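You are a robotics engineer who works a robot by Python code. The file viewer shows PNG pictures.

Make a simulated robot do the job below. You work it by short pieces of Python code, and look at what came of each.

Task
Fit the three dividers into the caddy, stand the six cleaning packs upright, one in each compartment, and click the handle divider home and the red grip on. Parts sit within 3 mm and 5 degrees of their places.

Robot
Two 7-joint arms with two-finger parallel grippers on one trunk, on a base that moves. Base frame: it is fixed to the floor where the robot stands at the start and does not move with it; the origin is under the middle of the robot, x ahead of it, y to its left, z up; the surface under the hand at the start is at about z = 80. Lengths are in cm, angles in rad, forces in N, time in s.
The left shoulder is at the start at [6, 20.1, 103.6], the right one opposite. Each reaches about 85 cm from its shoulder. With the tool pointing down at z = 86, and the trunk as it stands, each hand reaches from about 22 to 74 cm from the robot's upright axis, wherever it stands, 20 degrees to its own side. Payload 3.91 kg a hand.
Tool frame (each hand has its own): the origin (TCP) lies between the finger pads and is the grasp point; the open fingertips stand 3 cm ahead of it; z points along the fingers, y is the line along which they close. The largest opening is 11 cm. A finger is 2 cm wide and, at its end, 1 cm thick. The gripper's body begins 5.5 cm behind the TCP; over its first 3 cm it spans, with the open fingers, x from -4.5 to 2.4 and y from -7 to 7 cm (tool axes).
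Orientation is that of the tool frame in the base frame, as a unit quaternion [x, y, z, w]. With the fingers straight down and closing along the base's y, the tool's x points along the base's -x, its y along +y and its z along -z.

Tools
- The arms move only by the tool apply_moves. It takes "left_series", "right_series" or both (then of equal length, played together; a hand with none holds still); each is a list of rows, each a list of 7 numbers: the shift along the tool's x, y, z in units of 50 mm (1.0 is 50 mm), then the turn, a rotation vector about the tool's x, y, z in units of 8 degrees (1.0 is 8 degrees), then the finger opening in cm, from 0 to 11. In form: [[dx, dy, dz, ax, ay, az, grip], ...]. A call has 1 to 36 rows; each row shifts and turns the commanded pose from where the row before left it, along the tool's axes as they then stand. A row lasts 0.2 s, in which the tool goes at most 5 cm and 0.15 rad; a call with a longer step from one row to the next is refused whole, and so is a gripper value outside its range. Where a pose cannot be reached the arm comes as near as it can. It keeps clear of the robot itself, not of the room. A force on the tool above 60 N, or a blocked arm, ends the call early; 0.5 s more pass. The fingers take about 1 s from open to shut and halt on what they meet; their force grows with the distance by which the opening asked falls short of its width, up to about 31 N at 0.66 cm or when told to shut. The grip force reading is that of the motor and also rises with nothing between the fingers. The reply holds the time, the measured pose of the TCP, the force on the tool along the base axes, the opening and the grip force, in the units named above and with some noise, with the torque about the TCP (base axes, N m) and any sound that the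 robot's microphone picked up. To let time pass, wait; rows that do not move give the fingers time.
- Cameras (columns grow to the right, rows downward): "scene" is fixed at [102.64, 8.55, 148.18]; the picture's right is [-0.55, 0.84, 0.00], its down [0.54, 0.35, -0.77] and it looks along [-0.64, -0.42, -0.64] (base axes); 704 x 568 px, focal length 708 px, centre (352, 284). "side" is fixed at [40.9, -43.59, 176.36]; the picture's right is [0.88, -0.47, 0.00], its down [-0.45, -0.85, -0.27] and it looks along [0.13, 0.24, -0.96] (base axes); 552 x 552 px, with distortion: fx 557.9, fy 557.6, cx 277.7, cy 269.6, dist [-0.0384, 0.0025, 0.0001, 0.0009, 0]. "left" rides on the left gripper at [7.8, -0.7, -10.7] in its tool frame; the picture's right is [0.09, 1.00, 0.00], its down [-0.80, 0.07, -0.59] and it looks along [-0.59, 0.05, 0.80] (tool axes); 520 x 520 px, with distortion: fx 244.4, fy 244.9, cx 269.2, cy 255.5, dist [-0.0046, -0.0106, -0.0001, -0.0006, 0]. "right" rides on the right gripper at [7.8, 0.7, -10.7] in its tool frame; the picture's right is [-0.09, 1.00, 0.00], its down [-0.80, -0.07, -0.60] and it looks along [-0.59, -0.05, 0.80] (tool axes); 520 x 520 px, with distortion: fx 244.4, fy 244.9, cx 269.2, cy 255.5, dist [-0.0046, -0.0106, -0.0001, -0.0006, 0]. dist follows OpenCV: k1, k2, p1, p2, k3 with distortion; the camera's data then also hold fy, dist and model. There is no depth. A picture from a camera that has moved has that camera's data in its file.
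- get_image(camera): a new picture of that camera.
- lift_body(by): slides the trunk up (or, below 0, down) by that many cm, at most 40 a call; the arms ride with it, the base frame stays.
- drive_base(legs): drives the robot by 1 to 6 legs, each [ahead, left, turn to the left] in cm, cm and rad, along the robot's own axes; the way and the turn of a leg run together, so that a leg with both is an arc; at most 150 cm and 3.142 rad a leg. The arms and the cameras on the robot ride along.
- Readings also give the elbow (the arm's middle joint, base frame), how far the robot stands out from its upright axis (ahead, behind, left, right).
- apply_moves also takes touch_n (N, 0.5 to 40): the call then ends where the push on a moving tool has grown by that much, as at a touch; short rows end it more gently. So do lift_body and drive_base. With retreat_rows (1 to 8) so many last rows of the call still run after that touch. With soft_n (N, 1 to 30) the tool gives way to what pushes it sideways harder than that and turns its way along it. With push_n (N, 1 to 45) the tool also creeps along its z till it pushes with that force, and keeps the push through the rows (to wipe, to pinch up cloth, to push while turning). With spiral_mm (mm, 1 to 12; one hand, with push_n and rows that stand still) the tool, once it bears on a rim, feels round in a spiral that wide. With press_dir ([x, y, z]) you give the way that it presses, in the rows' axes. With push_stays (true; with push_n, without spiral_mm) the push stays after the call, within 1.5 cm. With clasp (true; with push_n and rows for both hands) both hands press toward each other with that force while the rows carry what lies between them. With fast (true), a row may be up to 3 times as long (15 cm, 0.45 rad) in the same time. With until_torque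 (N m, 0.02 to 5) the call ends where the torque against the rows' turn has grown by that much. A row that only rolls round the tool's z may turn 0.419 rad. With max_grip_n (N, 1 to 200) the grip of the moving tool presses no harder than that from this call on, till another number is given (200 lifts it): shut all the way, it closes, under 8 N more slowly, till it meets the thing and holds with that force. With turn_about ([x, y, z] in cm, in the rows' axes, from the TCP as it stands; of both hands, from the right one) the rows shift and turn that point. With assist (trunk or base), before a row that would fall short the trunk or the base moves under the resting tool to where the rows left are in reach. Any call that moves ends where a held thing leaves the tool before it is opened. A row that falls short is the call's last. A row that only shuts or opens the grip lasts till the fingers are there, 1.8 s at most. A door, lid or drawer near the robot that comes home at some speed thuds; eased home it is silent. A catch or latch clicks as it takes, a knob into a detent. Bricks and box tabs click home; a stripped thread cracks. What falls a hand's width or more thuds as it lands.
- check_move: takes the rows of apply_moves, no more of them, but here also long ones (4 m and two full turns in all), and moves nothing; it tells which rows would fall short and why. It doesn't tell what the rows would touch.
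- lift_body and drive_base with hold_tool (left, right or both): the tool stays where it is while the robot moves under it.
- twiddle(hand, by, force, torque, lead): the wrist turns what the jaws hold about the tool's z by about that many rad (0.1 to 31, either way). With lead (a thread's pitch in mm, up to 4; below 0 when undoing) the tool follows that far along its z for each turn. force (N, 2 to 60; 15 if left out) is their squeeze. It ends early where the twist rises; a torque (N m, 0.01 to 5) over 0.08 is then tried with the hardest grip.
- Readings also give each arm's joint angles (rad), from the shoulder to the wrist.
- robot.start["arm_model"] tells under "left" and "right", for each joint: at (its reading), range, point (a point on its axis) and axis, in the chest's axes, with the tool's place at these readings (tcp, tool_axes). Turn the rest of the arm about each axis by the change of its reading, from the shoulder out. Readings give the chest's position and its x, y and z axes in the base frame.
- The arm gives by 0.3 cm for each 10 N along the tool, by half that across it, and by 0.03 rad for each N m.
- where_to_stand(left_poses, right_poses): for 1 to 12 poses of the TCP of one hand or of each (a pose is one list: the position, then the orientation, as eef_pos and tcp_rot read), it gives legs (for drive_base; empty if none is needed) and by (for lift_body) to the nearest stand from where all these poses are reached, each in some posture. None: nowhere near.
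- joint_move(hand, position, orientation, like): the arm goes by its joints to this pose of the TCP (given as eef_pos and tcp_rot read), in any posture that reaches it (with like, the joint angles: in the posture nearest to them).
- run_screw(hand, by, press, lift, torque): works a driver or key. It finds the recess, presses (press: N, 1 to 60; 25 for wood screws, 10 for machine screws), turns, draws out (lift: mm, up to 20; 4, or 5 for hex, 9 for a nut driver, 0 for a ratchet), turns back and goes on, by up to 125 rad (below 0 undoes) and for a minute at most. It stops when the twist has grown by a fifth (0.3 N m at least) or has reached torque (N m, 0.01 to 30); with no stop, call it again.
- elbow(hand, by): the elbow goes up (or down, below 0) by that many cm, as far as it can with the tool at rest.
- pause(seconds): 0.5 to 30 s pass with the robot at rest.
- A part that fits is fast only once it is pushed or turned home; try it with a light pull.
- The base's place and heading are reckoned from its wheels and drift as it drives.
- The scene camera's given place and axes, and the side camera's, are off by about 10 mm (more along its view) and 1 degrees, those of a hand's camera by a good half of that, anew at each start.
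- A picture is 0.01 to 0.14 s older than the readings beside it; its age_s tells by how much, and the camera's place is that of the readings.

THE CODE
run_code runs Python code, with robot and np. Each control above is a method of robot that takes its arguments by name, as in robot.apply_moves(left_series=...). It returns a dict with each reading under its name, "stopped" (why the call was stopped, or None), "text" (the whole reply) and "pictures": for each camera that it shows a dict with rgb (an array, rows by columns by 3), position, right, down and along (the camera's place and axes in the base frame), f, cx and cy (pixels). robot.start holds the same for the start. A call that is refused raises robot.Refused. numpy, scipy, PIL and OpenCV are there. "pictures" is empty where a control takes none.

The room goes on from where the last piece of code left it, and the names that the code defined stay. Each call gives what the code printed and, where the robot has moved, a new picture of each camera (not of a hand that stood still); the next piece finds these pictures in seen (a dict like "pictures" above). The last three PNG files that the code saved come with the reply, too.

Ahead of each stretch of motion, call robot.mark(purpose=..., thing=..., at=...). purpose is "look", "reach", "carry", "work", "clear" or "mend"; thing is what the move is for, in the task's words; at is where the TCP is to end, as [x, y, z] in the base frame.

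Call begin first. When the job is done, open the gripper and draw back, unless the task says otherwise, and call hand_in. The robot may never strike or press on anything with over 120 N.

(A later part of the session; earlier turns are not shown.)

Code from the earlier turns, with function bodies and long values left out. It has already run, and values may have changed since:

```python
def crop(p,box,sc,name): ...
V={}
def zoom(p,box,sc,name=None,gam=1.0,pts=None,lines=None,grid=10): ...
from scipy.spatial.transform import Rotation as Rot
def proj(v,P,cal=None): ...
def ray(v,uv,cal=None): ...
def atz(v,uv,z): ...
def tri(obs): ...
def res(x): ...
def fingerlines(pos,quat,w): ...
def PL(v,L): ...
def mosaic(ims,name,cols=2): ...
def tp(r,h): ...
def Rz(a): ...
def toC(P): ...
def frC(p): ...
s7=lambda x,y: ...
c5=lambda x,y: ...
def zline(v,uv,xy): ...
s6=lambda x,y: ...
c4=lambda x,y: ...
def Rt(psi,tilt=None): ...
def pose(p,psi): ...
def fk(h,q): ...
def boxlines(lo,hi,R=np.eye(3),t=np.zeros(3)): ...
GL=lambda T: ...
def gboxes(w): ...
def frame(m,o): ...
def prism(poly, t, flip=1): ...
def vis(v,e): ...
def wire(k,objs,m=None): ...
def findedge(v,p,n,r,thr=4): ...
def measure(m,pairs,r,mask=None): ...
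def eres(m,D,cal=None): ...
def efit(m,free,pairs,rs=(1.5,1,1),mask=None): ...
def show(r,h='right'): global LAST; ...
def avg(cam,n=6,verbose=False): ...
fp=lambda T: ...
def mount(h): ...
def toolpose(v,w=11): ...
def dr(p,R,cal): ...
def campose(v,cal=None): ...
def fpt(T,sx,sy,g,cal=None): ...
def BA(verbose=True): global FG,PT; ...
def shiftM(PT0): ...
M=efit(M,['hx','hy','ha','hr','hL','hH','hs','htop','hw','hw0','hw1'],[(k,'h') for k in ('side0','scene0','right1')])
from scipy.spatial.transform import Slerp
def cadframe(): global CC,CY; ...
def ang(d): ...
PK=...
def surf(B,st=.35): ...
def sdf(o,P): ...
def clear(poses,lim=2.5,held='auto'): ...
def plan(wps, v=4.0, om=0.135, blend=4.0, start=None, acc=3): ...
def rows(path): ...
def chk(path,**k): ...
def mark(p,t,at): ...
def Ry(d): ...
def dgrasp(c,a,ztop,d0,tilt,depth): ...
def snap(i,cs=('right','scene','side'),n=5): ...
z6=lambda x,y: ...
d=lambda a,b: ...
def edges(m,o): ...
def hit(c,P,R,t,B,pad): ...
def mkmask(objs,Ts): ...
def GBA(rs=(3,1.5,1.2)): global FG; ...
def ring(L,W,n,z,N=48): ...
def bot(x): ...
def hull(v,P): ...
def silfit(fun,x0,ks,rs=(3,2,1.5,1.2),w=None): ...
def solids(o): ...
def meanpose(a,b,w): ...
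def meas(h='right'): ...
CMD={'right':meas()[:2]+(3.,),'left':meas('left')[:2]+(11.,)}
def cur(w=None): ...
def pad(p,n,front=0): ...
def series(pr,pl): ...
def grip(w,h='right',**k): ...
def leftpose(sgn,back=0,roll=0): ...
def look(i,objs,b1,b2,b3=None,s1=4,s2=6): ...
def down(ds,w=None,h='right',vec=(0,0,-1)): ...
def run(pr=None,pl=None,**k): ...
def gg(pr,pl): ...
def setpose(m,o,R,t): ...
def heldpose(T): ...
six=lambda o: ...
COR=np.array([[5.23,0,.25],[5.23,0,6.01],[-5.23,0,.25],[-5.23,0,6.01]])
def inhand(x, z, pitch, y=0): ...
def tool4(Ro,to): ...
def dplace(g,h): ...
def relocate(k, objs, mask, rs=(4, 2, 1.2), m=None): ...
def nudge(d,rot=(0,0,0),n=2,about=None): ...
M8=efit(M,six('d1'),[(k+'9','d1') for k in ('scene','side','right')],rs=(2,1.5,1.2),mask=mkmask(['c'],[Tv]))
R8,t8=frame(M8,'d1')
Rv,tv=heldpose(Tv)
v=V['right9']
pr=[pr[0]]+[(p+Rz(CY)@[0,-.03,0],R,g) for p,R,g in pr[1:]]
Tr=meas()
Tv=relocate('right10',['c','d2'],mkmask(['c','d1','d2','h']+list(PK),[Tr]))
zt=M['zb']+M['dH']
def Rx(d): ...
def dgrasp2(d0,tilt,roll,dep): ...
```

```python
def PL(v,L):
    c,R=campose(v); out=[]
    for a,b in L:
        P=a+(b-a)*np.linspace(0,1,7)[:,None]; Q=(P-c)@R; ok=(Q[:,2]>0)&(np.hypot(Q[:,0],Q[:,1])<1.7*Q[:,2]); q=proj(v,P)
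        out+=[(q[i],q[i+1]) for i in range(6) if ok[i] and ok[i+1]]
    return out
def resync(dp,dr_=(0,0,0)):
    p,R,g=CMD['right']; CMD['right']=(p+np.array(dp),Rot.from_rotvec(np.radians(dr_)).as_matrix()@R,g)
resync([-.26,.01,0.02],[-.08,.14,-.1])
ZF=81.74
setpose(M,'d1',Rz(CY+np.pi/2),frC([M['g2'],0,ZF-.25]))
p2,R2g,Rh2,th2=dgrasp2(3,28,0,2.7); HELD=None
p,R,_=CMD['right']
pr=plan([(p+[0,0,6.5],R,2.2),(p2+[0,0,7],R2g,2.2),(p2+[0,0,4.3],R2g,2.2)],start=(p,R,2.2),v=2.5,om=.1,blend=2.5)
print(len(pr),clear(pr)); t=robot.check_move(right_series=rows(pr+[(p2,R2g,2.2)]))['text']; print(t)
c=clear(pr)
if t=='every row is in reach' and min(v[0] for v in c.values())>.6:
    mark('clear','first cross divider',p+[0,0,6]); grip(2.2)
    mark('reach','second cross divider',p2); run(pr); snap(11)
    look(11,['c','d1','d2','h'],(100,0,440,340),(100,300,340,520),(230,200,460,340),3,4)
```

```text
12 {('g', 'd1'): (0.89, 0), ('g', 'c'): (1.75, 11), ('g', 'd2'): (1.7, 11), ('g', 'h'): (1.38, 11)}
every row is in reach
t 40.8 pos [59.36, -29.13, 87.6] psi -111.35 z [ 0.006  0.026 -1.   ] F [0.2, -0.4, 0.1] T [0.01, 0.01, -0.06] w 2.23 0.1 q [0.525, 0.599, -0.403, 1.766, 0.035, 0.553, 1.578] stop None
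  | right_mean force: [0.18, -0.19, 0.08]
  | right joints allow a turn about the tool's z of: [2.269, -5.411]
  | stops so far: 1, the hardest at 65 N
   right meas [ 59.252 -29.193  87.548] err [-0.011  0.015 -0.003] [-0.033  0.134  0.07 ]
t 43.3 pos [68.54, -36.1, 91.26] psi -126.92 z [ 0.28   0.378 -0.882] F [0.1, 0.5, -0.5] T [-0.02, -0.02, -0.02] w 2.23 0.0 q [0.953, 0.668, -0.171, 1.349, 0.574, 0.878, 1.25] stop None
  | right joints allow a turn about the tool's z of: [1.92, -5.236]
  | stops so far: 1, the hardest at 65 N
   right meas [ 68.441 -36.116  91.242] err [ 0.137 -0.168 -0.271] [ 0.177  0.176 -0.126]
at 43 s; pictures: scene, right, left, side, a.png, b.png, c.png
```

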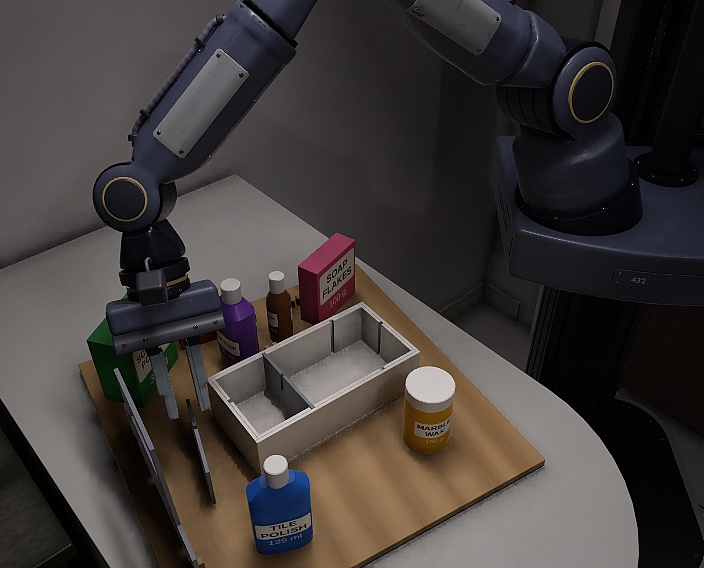

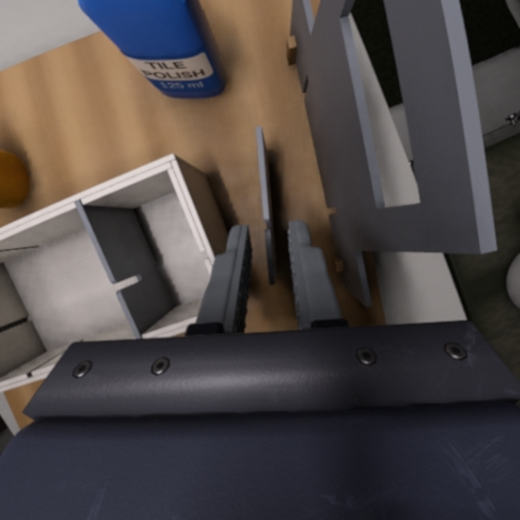

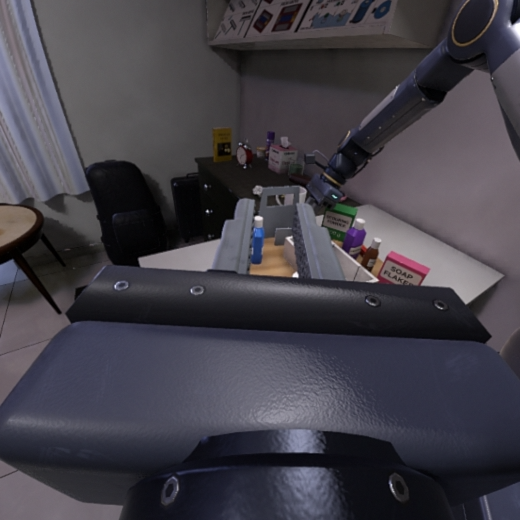

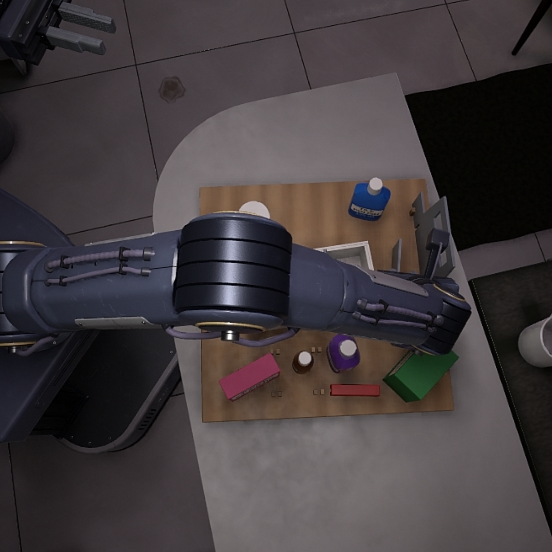

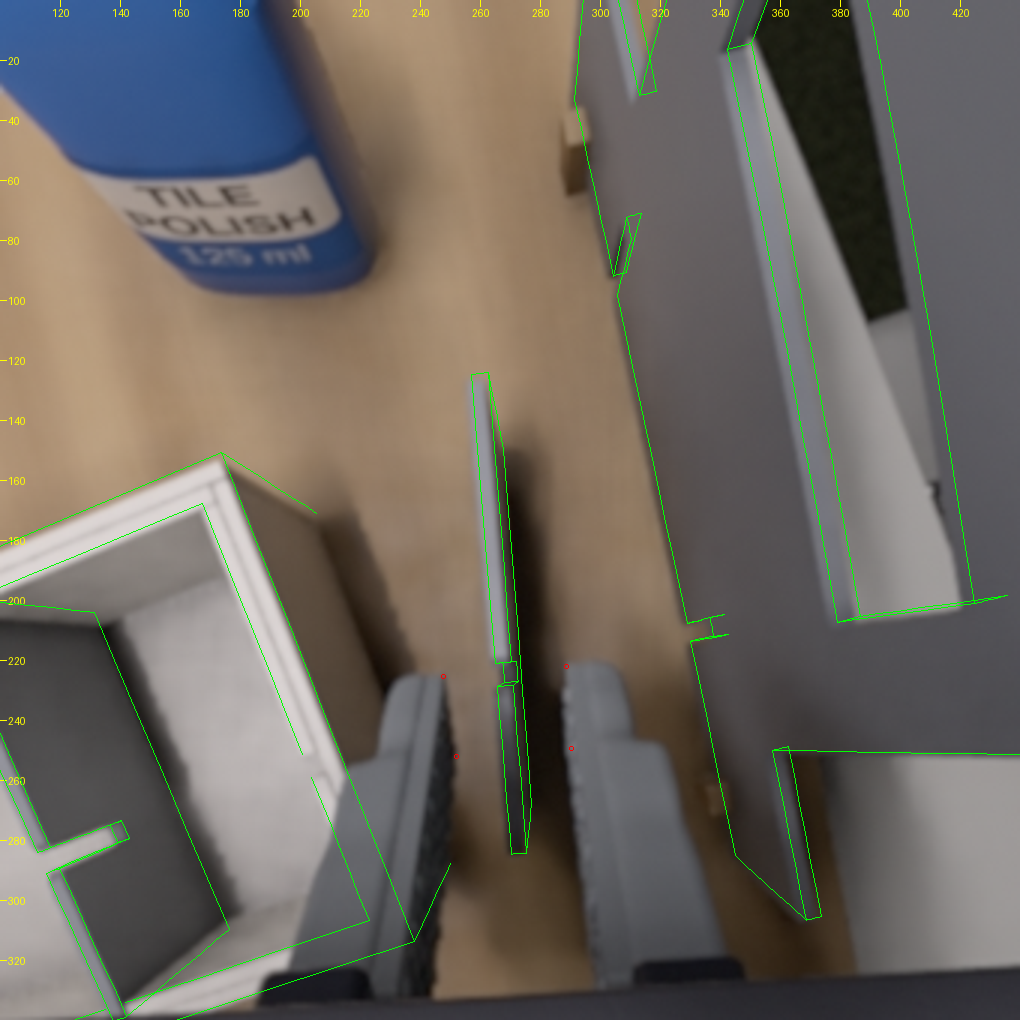

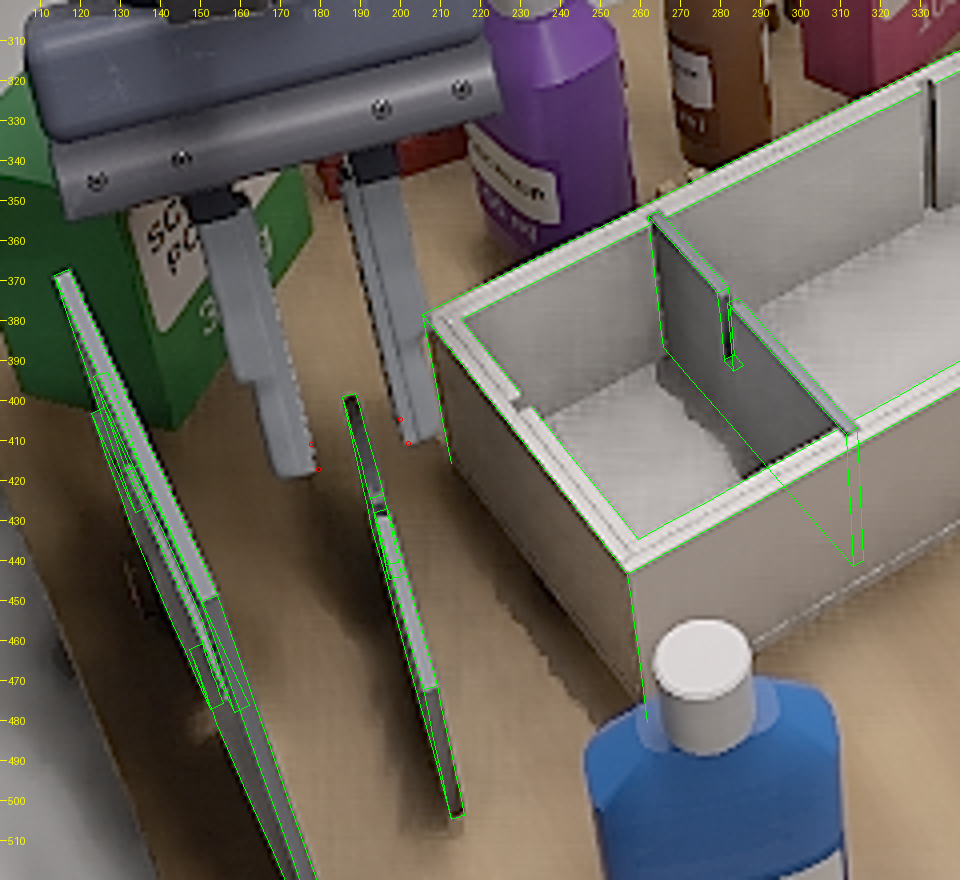

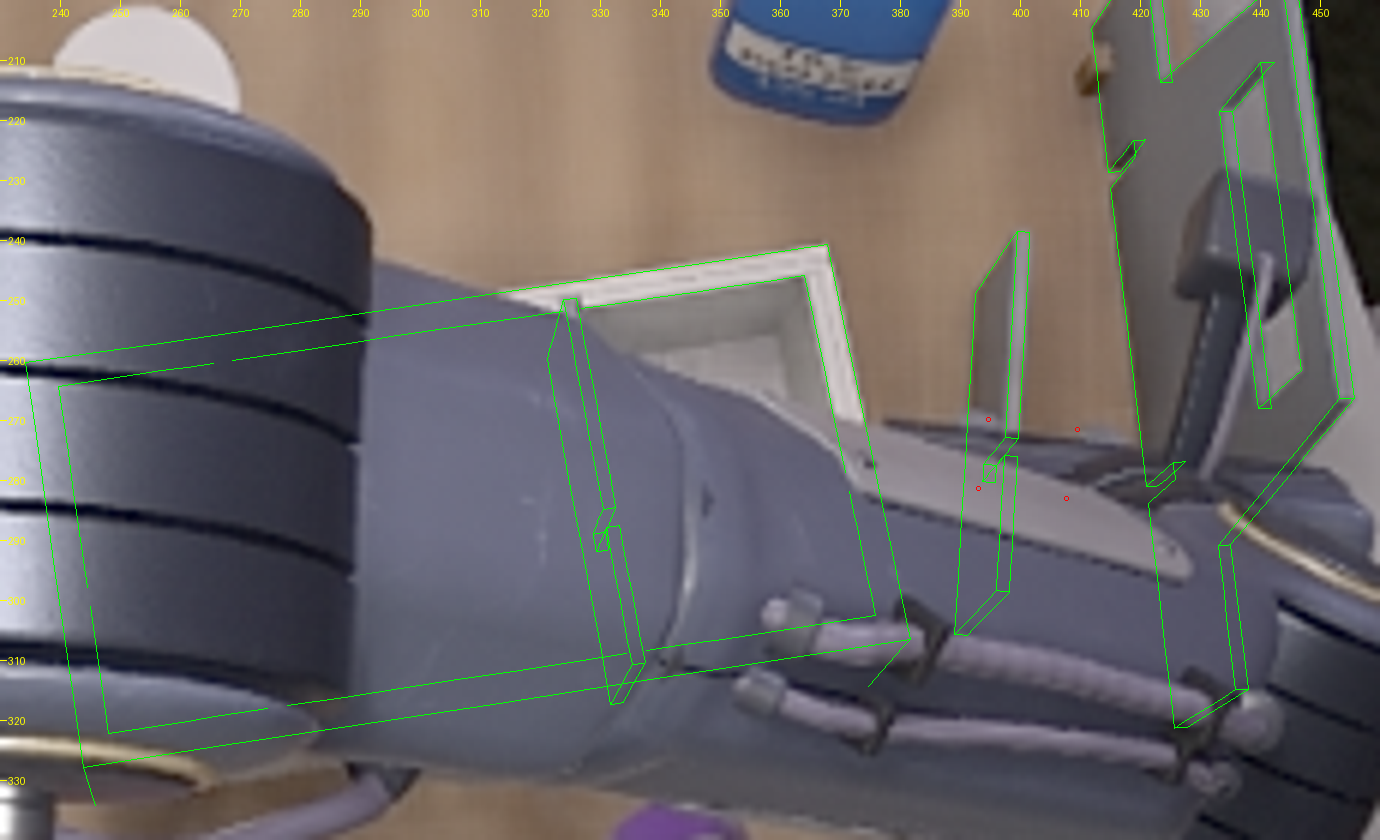

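```python
Tr=meas(); Tv=relocate('right11',['c','d2','d1'],mkmask(['c','d1','d2','h']+list(PK),[Tr]))
R2,t2=frame(M,'d2'); print(Tv[0]-CMD['right'][0],np.degrees(Rot.from_matrix(Tv[1]@CMD['right'][1].T).as_rotvec())); print((COR@R2.T+t2-Tv[0])@Tv[1])
CMD['right']=(Tv[0],Tv[1],2.2)
M1=efit(M,['hx','hy','ha','hr','hL','hH','hs','htop','hw','hw0','hw1'],[(k,'h') for k in ('side0','scene0','right1','right11','right8','right9')],rs=(3,2,1.5),mask=lambda k,o,p,P:mkmask(['h','d2'],[toolpose(V[k],V[k].get('w',11))] if k[0]=='r' else [])(k,o,p,P))
pr=plan([(p2+[0,0,2.8],R2g,2.2),(p2,R2g,1.8)],v=1.,blend=1); print(len(pr),clear(pr))
zoom(V['right11'],(100,0,520,340),3,'a.png',gam=.7,lines=wire('right11',['c','d1','d2','h'],M1),grid=20)
```

```text
reloc [0.11  0.02  0.081] [ 0.032 -0.036 -0.031] [0.09, 0.22, 0.29]
[ 0.156 -0.156 -0.21 ] [ 0.203  0.172 -0.082]
[[ 2.655 -0.184 12.881]
 [ 5.364 -0.211  7.798]
 [-6.576 -0.169  7.961]
 [-3.866 -0.196  2.878]]
{'hx': 76.052, 'hy': -33.46, 'ha': -117.546, 'hr': -1.812, 'hL': 10.875, 'hH': 16.38, 'hs': 6.83, 'htop': 5.613, 'hw': 4.176, 'hw0': 10.557, 'hw1': 14.076}
[('side0', 'h', 144, 0.16), ('scene0', 'h', 171, 0.27), ('right1', 'h', 123, 0.2), ('right11', 'h', 315, 0.19), ('right8', 'h', 107, 0.22), ('right9', 'h', 108, 0.13)]
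8 {('g', 'c'): (0.72, 7), ('g', 'd2'): (0.7, 7), ('g', 'h'): (0.9, 7)}
at 43 s; pictures: a.png
```

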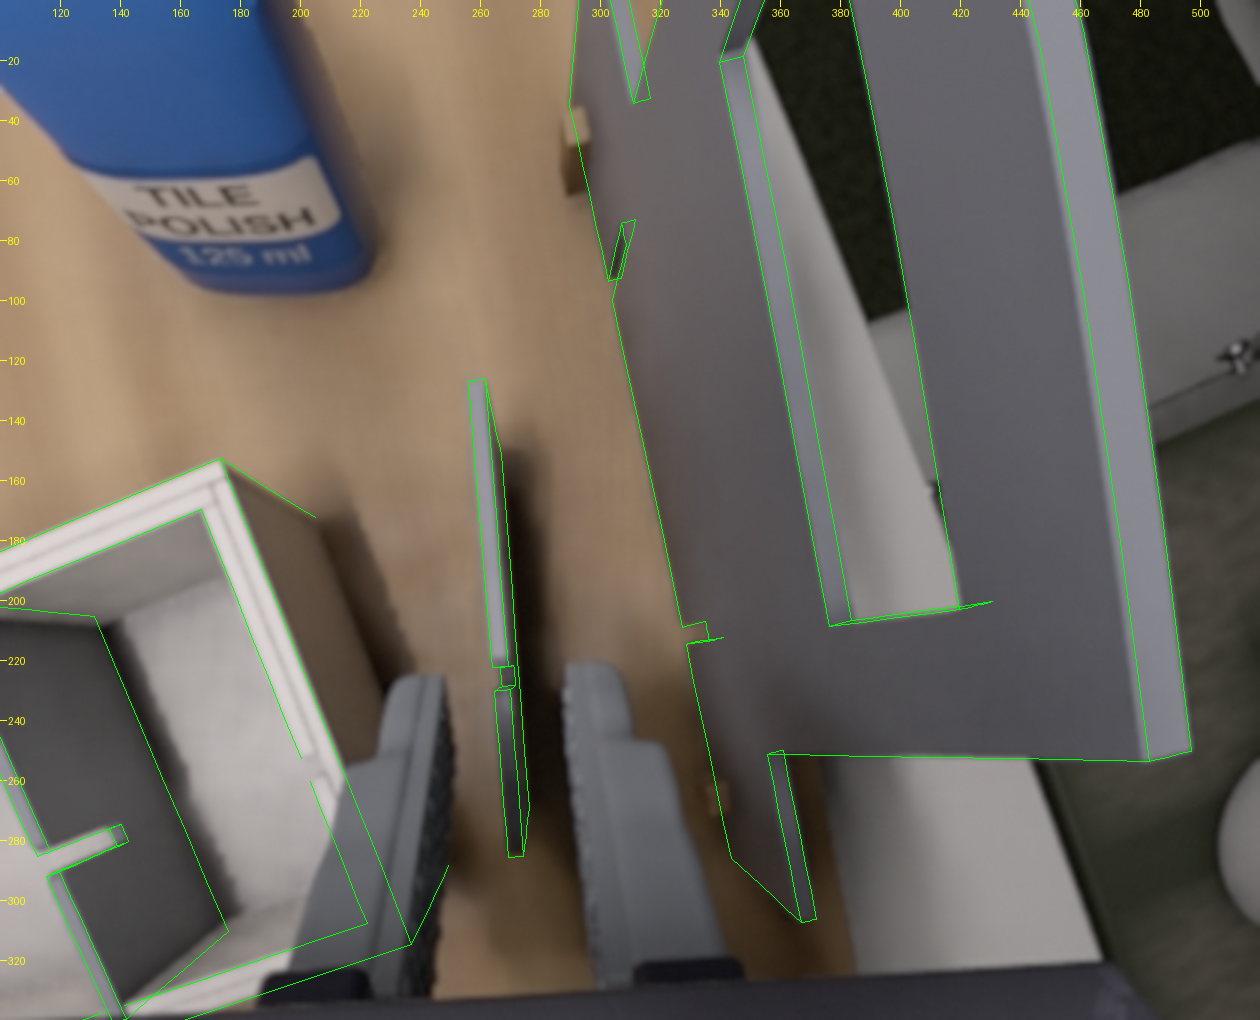

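```python
M.update({k:v for k,v in M1.items() if k[0]=='h'})
r=run(pr); snap(12,cs=('right',)); Tr=meas(); Tv=relocate('right12',['c','d2','d1','h'],mkmask(['c','d1','d2','h']+list(PK),[Tr]))
off=(COR@R2.T+t2-Tv[0])@Tv[1]; print(off)
if abs(off[:,1]).max()<.2:
    r=grip(0.); snap(13); HELD=('d2',Tv[1].T@R2,Tv[1].T@(t2-Tv[0]))
    Tr=meas(); Tv=relocate('right13',['c','d1','h'],mkmask(['c','d1','d2','h']+list(PK),[Tr]))
    look(13,['c','d2','h'],(160,40,400,340),(100,330,260,520),None,3,5)
```

```text
t 45.1 pos [68.27, -35.88, 87.1] psi -126.78 z [ 0.28   0.373 -0.885] F [-0.1, -0.3, -0.2] T [0.0, -0.01, 0.0] w 1.95 0.1 q [0.981, 0.745, -0.148, 1.354, 0.607, 0.803, 1.187] stop None
  | right joints allow a turn about the tool's z of: [2.094, -5.061]
  | stops so far: 1, the hardest at 65 N
   right meas [ 68.211 -35.924  87.089] err [-0.093  0.025 -0.124] [-0.209  0.092 -0.065]
reloc [-0.053  0.027  0.047] [-0.01  -0.19  -0.115] [0.18, 0.36, 0.35, 0.38]
[[ 4.705  0.09   9.202]
 [ 7.398  0.108  4.111]
 [-4.541  0.123  4.312]
 [-1.848  0.142 -0.779]]
t 45.9 pos [68.26, -35.87, 87.09] psi -126.78 z [ 0.28   0.373 -0.885] F [-0.6, -0.8, 0.0] T [0.0, -0.01, 0.0] w 0.34 31.2 q [0.979, 0.745, -0.148, 1.353, 0.606, 0.803, 1.189] stop None
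  | right_mean force: [0.36, 0.18, 0.21]
  | right joints allow a turn about the tool's z of: [2.094, -5.061]
  | stops so far: 1, the hardest at 65 N
   right meas [ 68.198 -35.916  87.08 ] err [-0.106  0.033 -0.133] [-0.198  0.127 -0.073]
reloc [-0.035  0.055  0.025] [-0.04  -0.235 -0.125] [0.19, 0.35, 0.34]
at 46 s; pictures: scene, right, side, a.png, b.png
```

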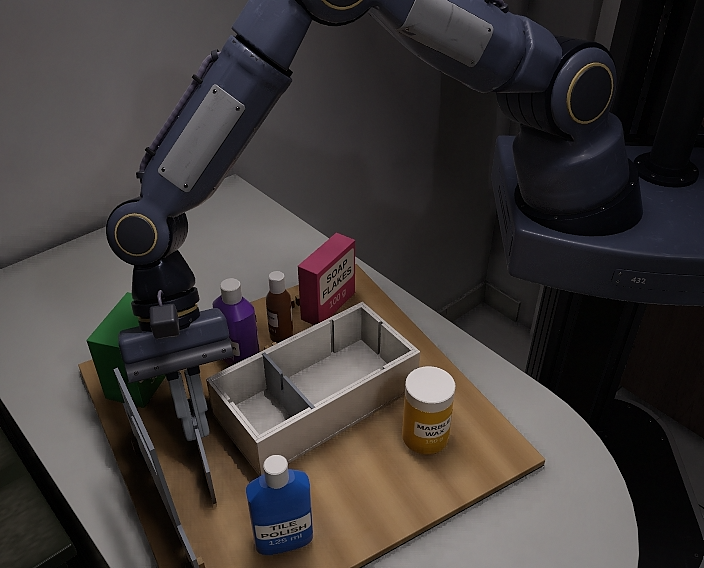

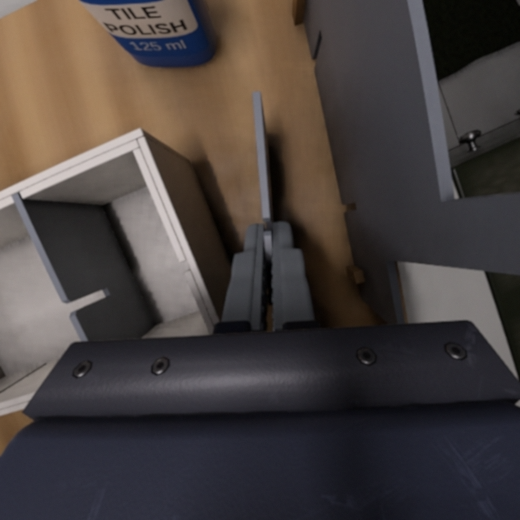

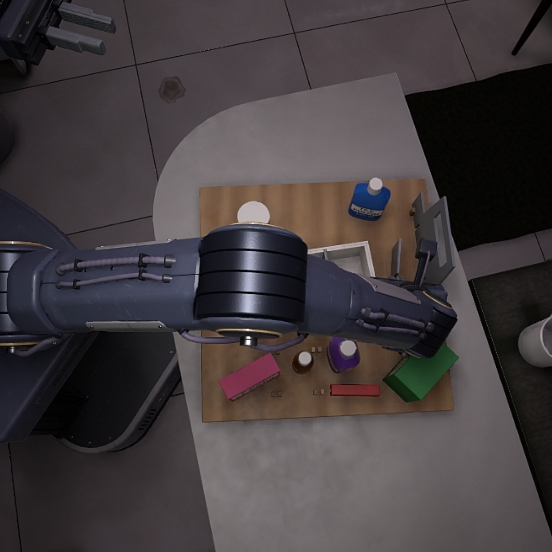

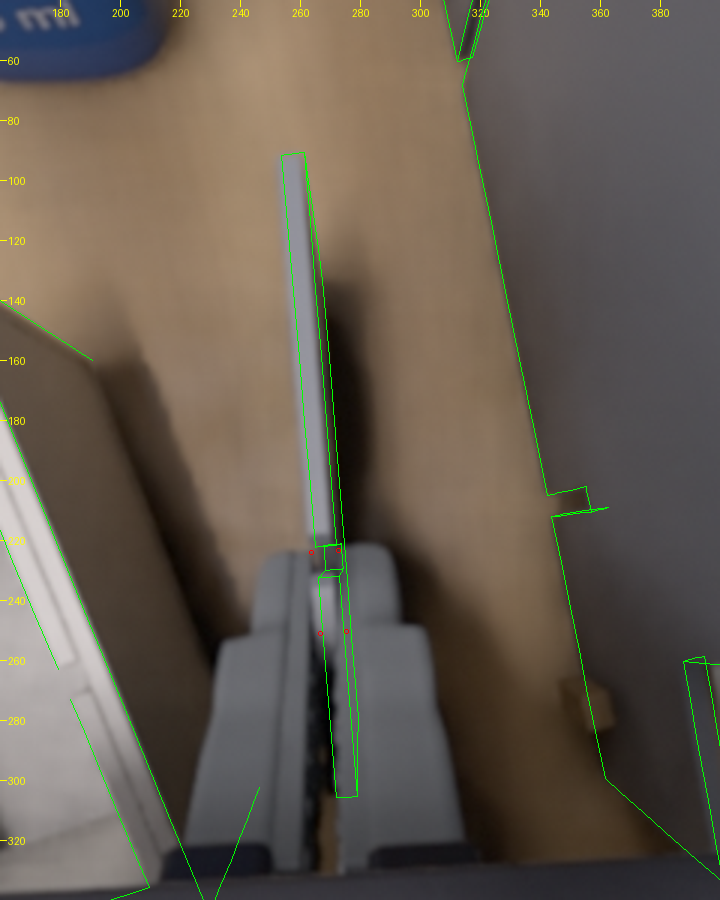

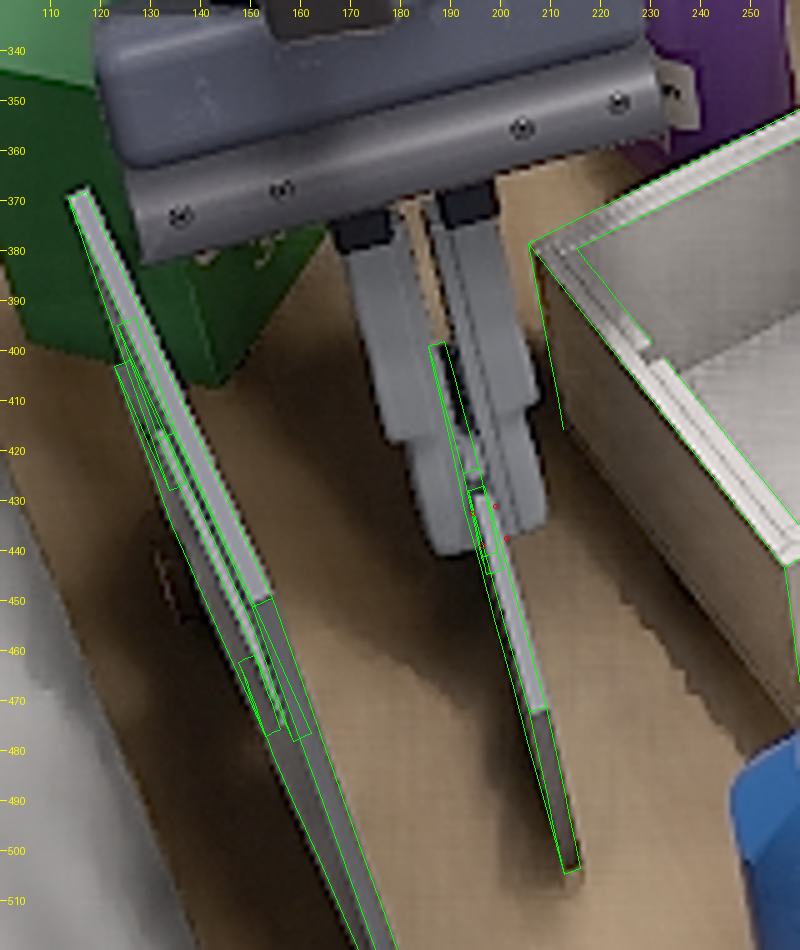

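```python
e=HELD[1][:,0]; Rh,th=inhand(HELD[2][0],HELD[2][2],-np.degrees(np.arctan2(e[2],e[0]))); HELD=('d2',Rh,th); print(COR@Rh.T+th)
resync([-.12,.06,-.05],[-.2,0,-.05])
p,R,_=CMD['right']; b=dplace('g1',.6); a=dplace('g1',3.2)
pr=plan([(p+[0,0,9.2],R,0),a+(0,),b+(0,)],v=2.6,om=.1,blend=2,acc=4)
c=clear([q[:2]+(.4,) for q in pr]); print(len(pr),c); t=robot.check_move(right_series=rows(pr+[dplace('g1',-5.8)+(0,)]))['text']; print(t)
def gauge(i,o,refs,cor,rs=(2.5,1.5,1.2),cs=('scene','side','right')):
    global Tv,M8,R8,t8
    Tr=meas(); setpose(M,o,*heldpose(Tr))
    Tv=relocate('right%d'%i,refs,mkmask(['c','d1','d2','h']+list(PK),[Tr])); print('tool',Tv[0],Tv[0]-CMD['right'][0],np.degrees(Rot.from_matrix(Tv[1]@CMD['right'][1].T).as_rotvec()))
    setpose(M,o,*heldpose(Tv))
    M8=efit(M,six(o),[(k+str(i),o) for k in cs],rs=rs,mask=mkmask(['c'],[Tv]))
    R8,t8=frame(M8,o); Rv,tv=heldpose(Tv); print(np.c_[toC(cor@R8.T+t8),toC(cor@Rv.T+tv)])
if t=='every row is in reach' and min(v[0] for v in c.values())>.6:
    mark('carry','second cross divider',dplace('g1',-5.75)[0]); run(pr); snap(14); gauge(14,'d2',['c','d1'],COR,cs=('scene','right'))
    look(14,['c','d1','d2'],(180,60,380,340),(300,270,430,400),None,4,7)
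```

```text
[[ 4.705  0.     9.202]
 [ 7.398  0.     4.111]
 [-4.541  0.     4.312]
 [-1.848  0.    -0.78 ]]
16 {('g', 'c'): (1.24, 0), ('g', 'h'): (0.99, 0), ('held', 'c'): (0.57, 15)}
every row is in reach
at 46 s; pictures: scene, side
```

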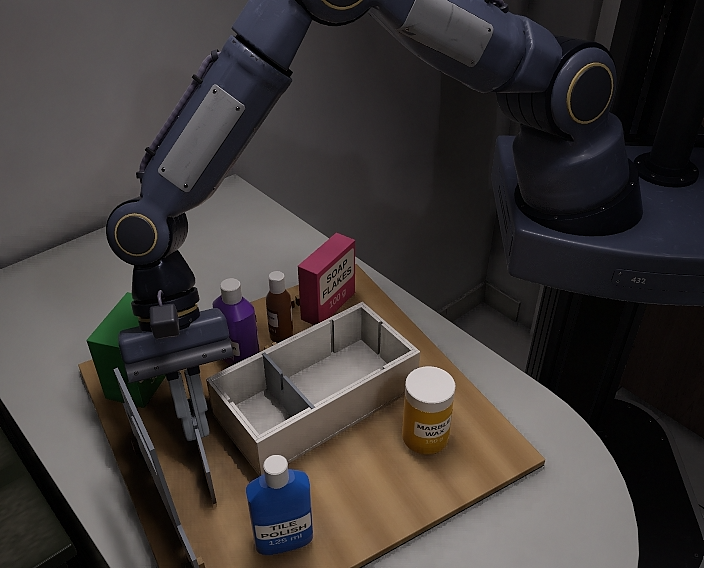

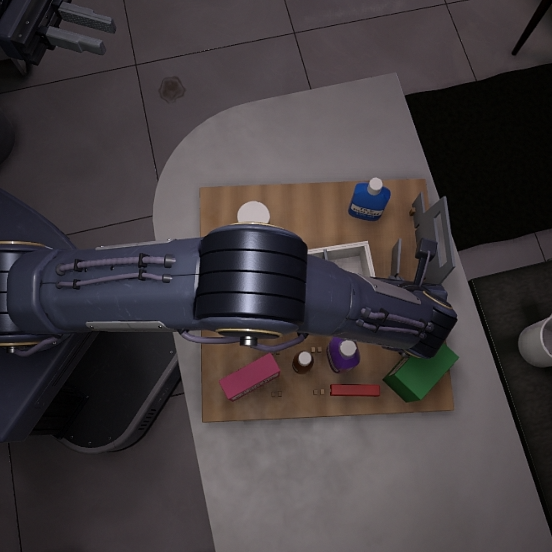

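```python
mark('carry','second cross divider',dplace('g1',-5.75)[0]); run(pr); snap(14); gauge(14,'d2',['c','d1'],COR,cs=('scene','right'))
look(14,['c','d1','d2'],(180,60,380,340),(300,270,430,400),None,4,7)
```

```text
t 49.2 pos [48.83, -28.92, 93.85] psi -110.93 z [ 0.169  0.439 -0.882] F [-0.1, 0.2, -1.0] T [0.01, -0.04, -0.02] w 0.34 31.1 q [1.033, 0.265, -0.182, 2.073, 0.588, 0.74, 0.74] stop None
  | right joints allow a turn about the tool's z of: [2.443, -5.236]
  | stops so far: 1, the hardest at 65 N
   right meas [ 48.701 -28.957  93.887] err [-0.111 -0.021 -0.129] [ 0.1   -0.094  0.354]
reloc [0.161 0.053 0.188] [0.088 0.06  0.06 ] [0.11, 0.44]
tool [ 48.721 -28.922  94.11 ] [-0.09   0.013  0.095] [ 0.133 -0.003  0.363]
{'d2x': 49.912, 'd2y': -25.832, 'd2z': 87.854, 'd2a': 69.011, 'd2p': -0.526, 'd2r': -0.02}
[('scene14', 'd2', 75, 0.1), ('right14', 'd2', 100, 0.19)]
[[-6.056  5.287 88.151 -6.067  5.222 88.194]
 [-6.058  5.234 93.911 -6.063  5.21  93.954]
 [-5.992 -5.172 88.056 -6.001 -5.237 88.171]
 [-5.994 -5.225 93.815 -5.997 -5.25  93.931]]
at 49 s; pictures: scene, right, side, a.png, b.png
```

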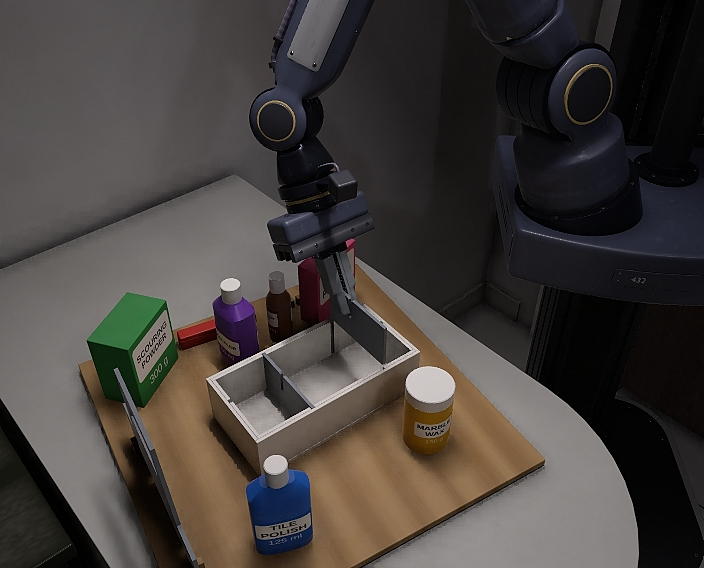

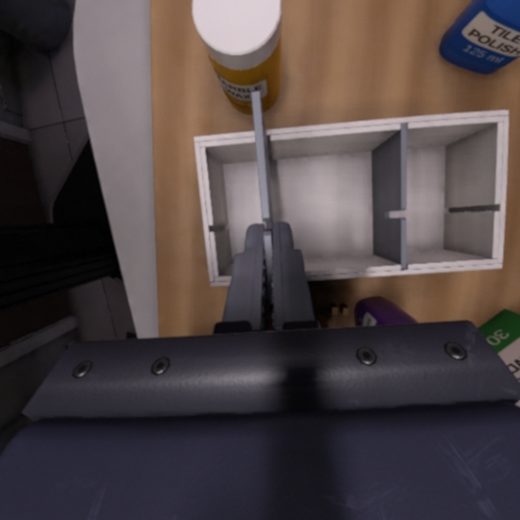

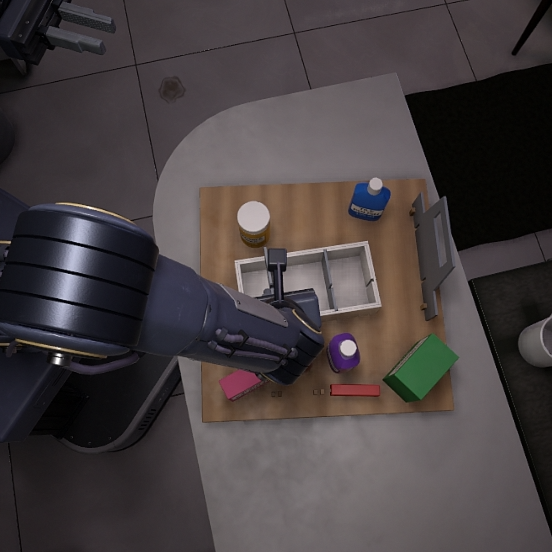

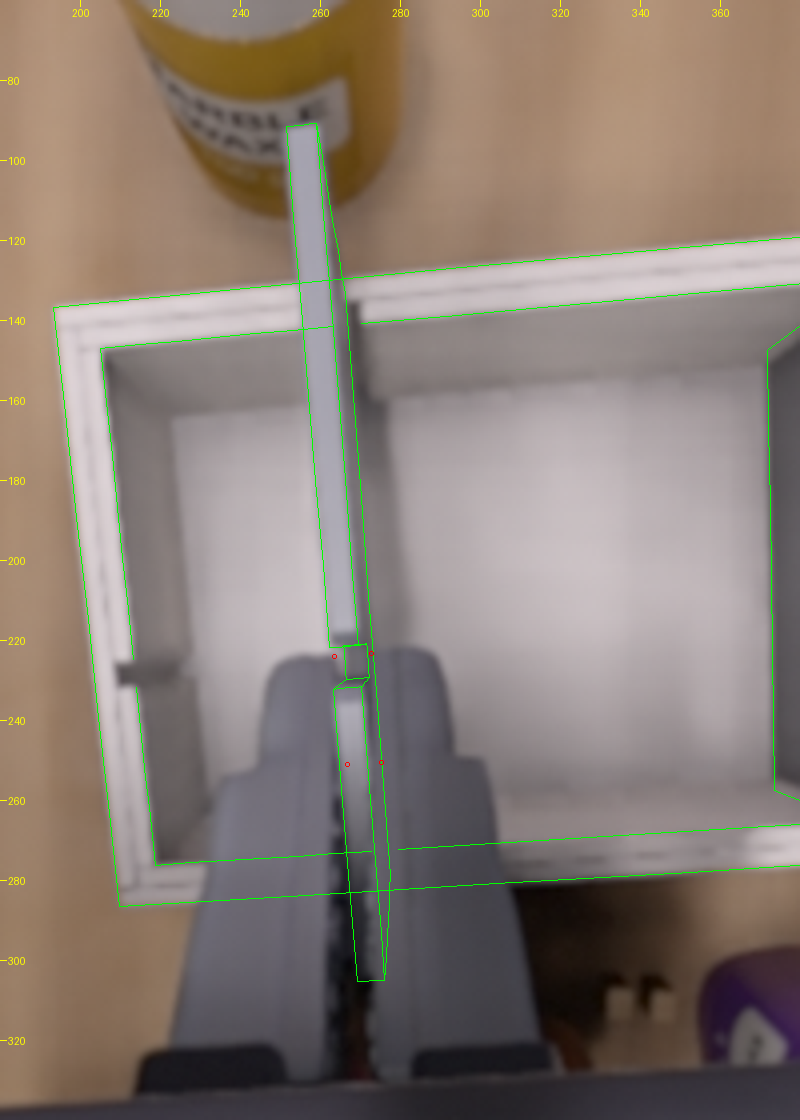

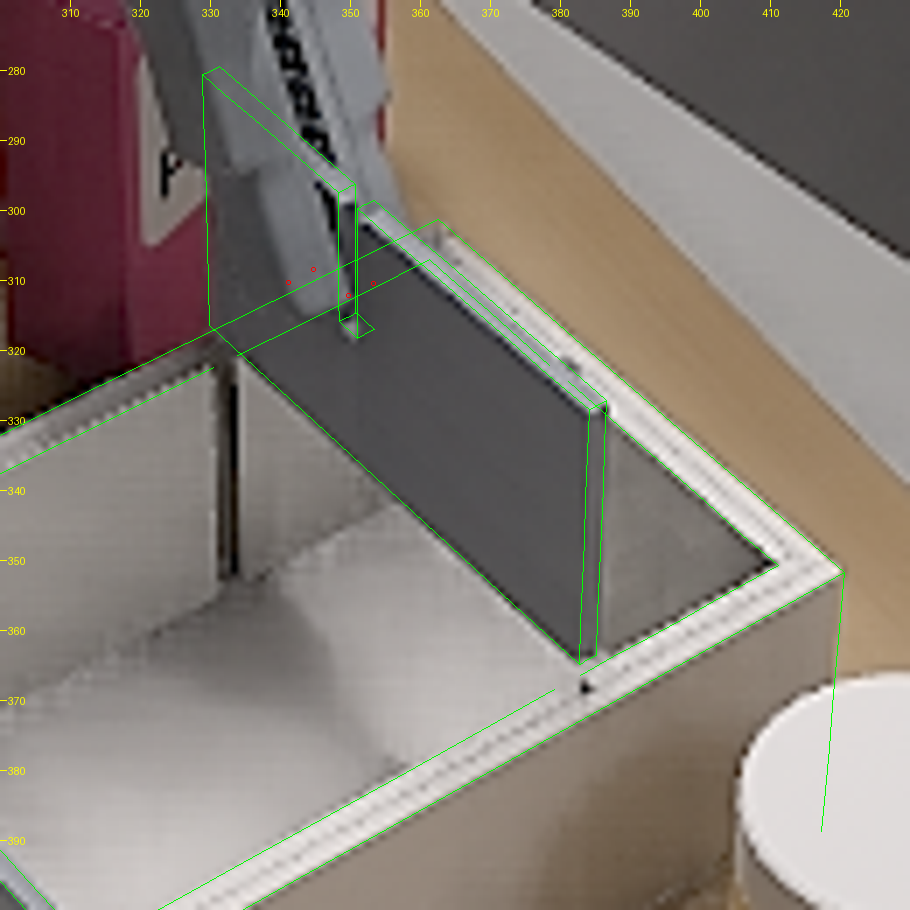

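```python
M['g1']=-5.93
r=run(nudge([.10,-.02,-.35],[-.25,0,-.36],about=t8+[0,0,.25])); snap(15); gauge(15,'d2',['c','d1'],COR,cs=('scene','right'))
v=V['right15']
mosaic([zoom(v,(240,115,290,165),10,lines=wire(v,['c','d2'],M8)),zoom(v,(240,115,290,165),10),zoom(V['scene15'],(310,295,360,345),10,gam=.7),zoom(V['scene15'],(360,335,410,385),10,gam=.7)],'a.png',2)
```

```text
t 50.0 pos [48.95, -29.04, 93.51] psi -111.62 z [ 0.174  0.438 -0.882] F [-0.7, -0.1, 0.2] T [0.0, 0.03, 0.01] w 0.34 31.1 q [1.035, 0.274, -0.182, 2.07, 0.597, 0.733, 0.74] stop None
  | right joints allow a turn about the tool's z of: [2.443, -5.236]
  | stops so far: 1, the hardest at 65 N
   right meas [ 48.882 -29.026  93.617] err [-0.006 -0.067 -0.062] [ 0.331 -0.175  0.145]
reloc [ 0.043 -0.071  0.017] [ 0.101  0.151 -0.014] [0.12, 0.42]
tool [ 48.822 -29.061  93.742] [-0.066 -0.101  0.063] [0.336 0.028 0.196]
{'d2x': 50.046, 'd2y': -25.943, 'd2z': 87.494, 'd2a': 68.443, 'd2p': -0.669, 'd2r': 0.058}
[('scene15', 'd2', 74, 0.12), ('right15', 'd2', 97, 0.26)]
[[-5.839  5.232 87.805 -5.857  5.122 87.815]
 [-5.834  5.164 93.564 -5.842  5.117 93.575]
 [-5.879 -5.227 87.683 -5.886 -5.338 87.805]
 [-5.874 -5.295 93.442 -5.871 -5.343 93.565]]
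at 50 s; pictures: scene, left, side, a.png
```

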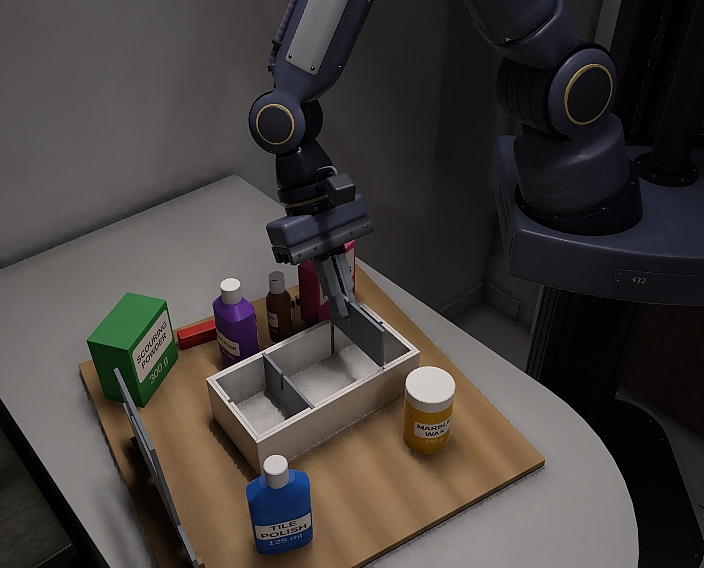

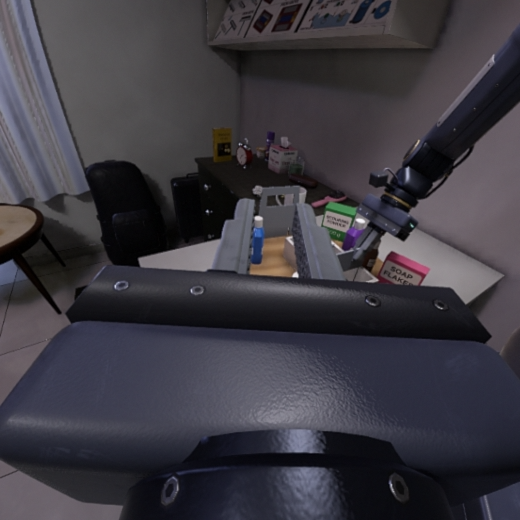

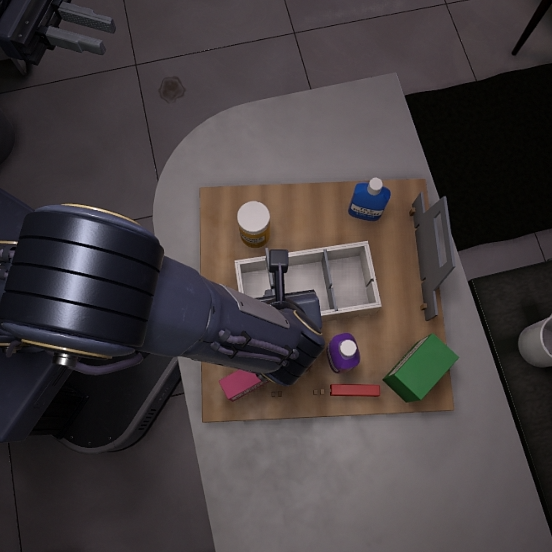

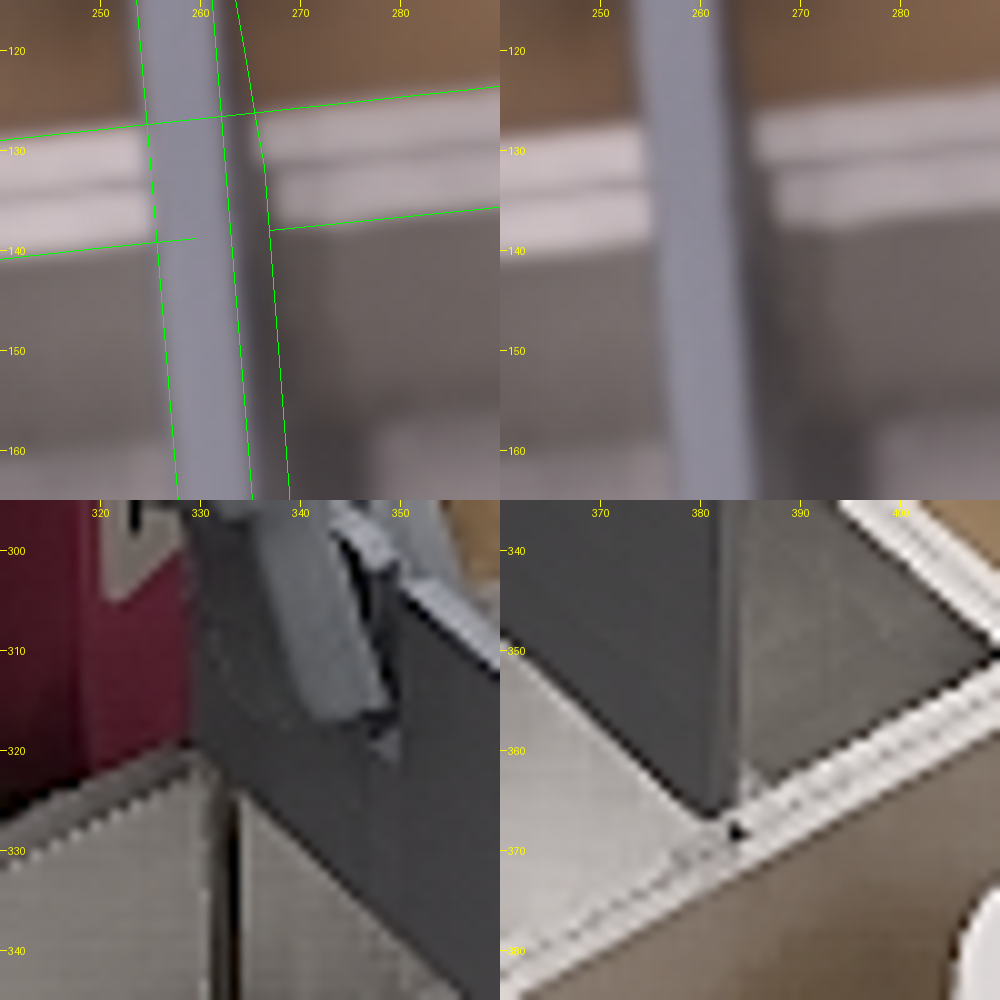

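```python
pr=down([.08,.1,.12,.15,.2,.3]+[.45]*10+[.3,.2,.15,.15,.15,.15]); pr=[pr[0]]+[(p+Rz(CY)@[-.05,.04,0],R,g) for p,R,g in pr[1:]]
print(clear([pr[-4][:2]+(.4,)],held=None))
r=run(pr,touch_n=3.5)
```

```text
{('g', 'c'): (0.56, 0), ('g', 'd2'): (-0.06, 0), ('g', 'pink'): (0.79, 0), ('g', 'brown'): (1.34, 0)}
t 54.6 pos [48.8, -29.05, 87.73] psi -111.70 z [ 0.176  0.436 -0.883] F [0.7, -0.6, -0.3] T [0.0, 0.03, -0.01] w 0.34 31.6 q [1.141, 0.454, -0.087, 2.054, 0.71, 0.6, 0.574] stop stopped in row 21 (right hand): the force on the tool changed by as much as was asked; the commanded pose now lies on the row's line, as far along as the tool got
  | right joints allow a turn about the tool's z of: [2.793, -5.236]
  | stops so far: 1, the hardest at 65 N
  | stopped in row 21 (right hand): the force on the tool changed by as much as was asked; the commanded pose now lies on the row's line, as far along as the tool got
   right meas [ 48.768 -29.027  87.736] err [-0.088 -0.123 -0.   ] [ 0.313 -0.226  0.066]
at 55 s; pictures: scene, right, side
```

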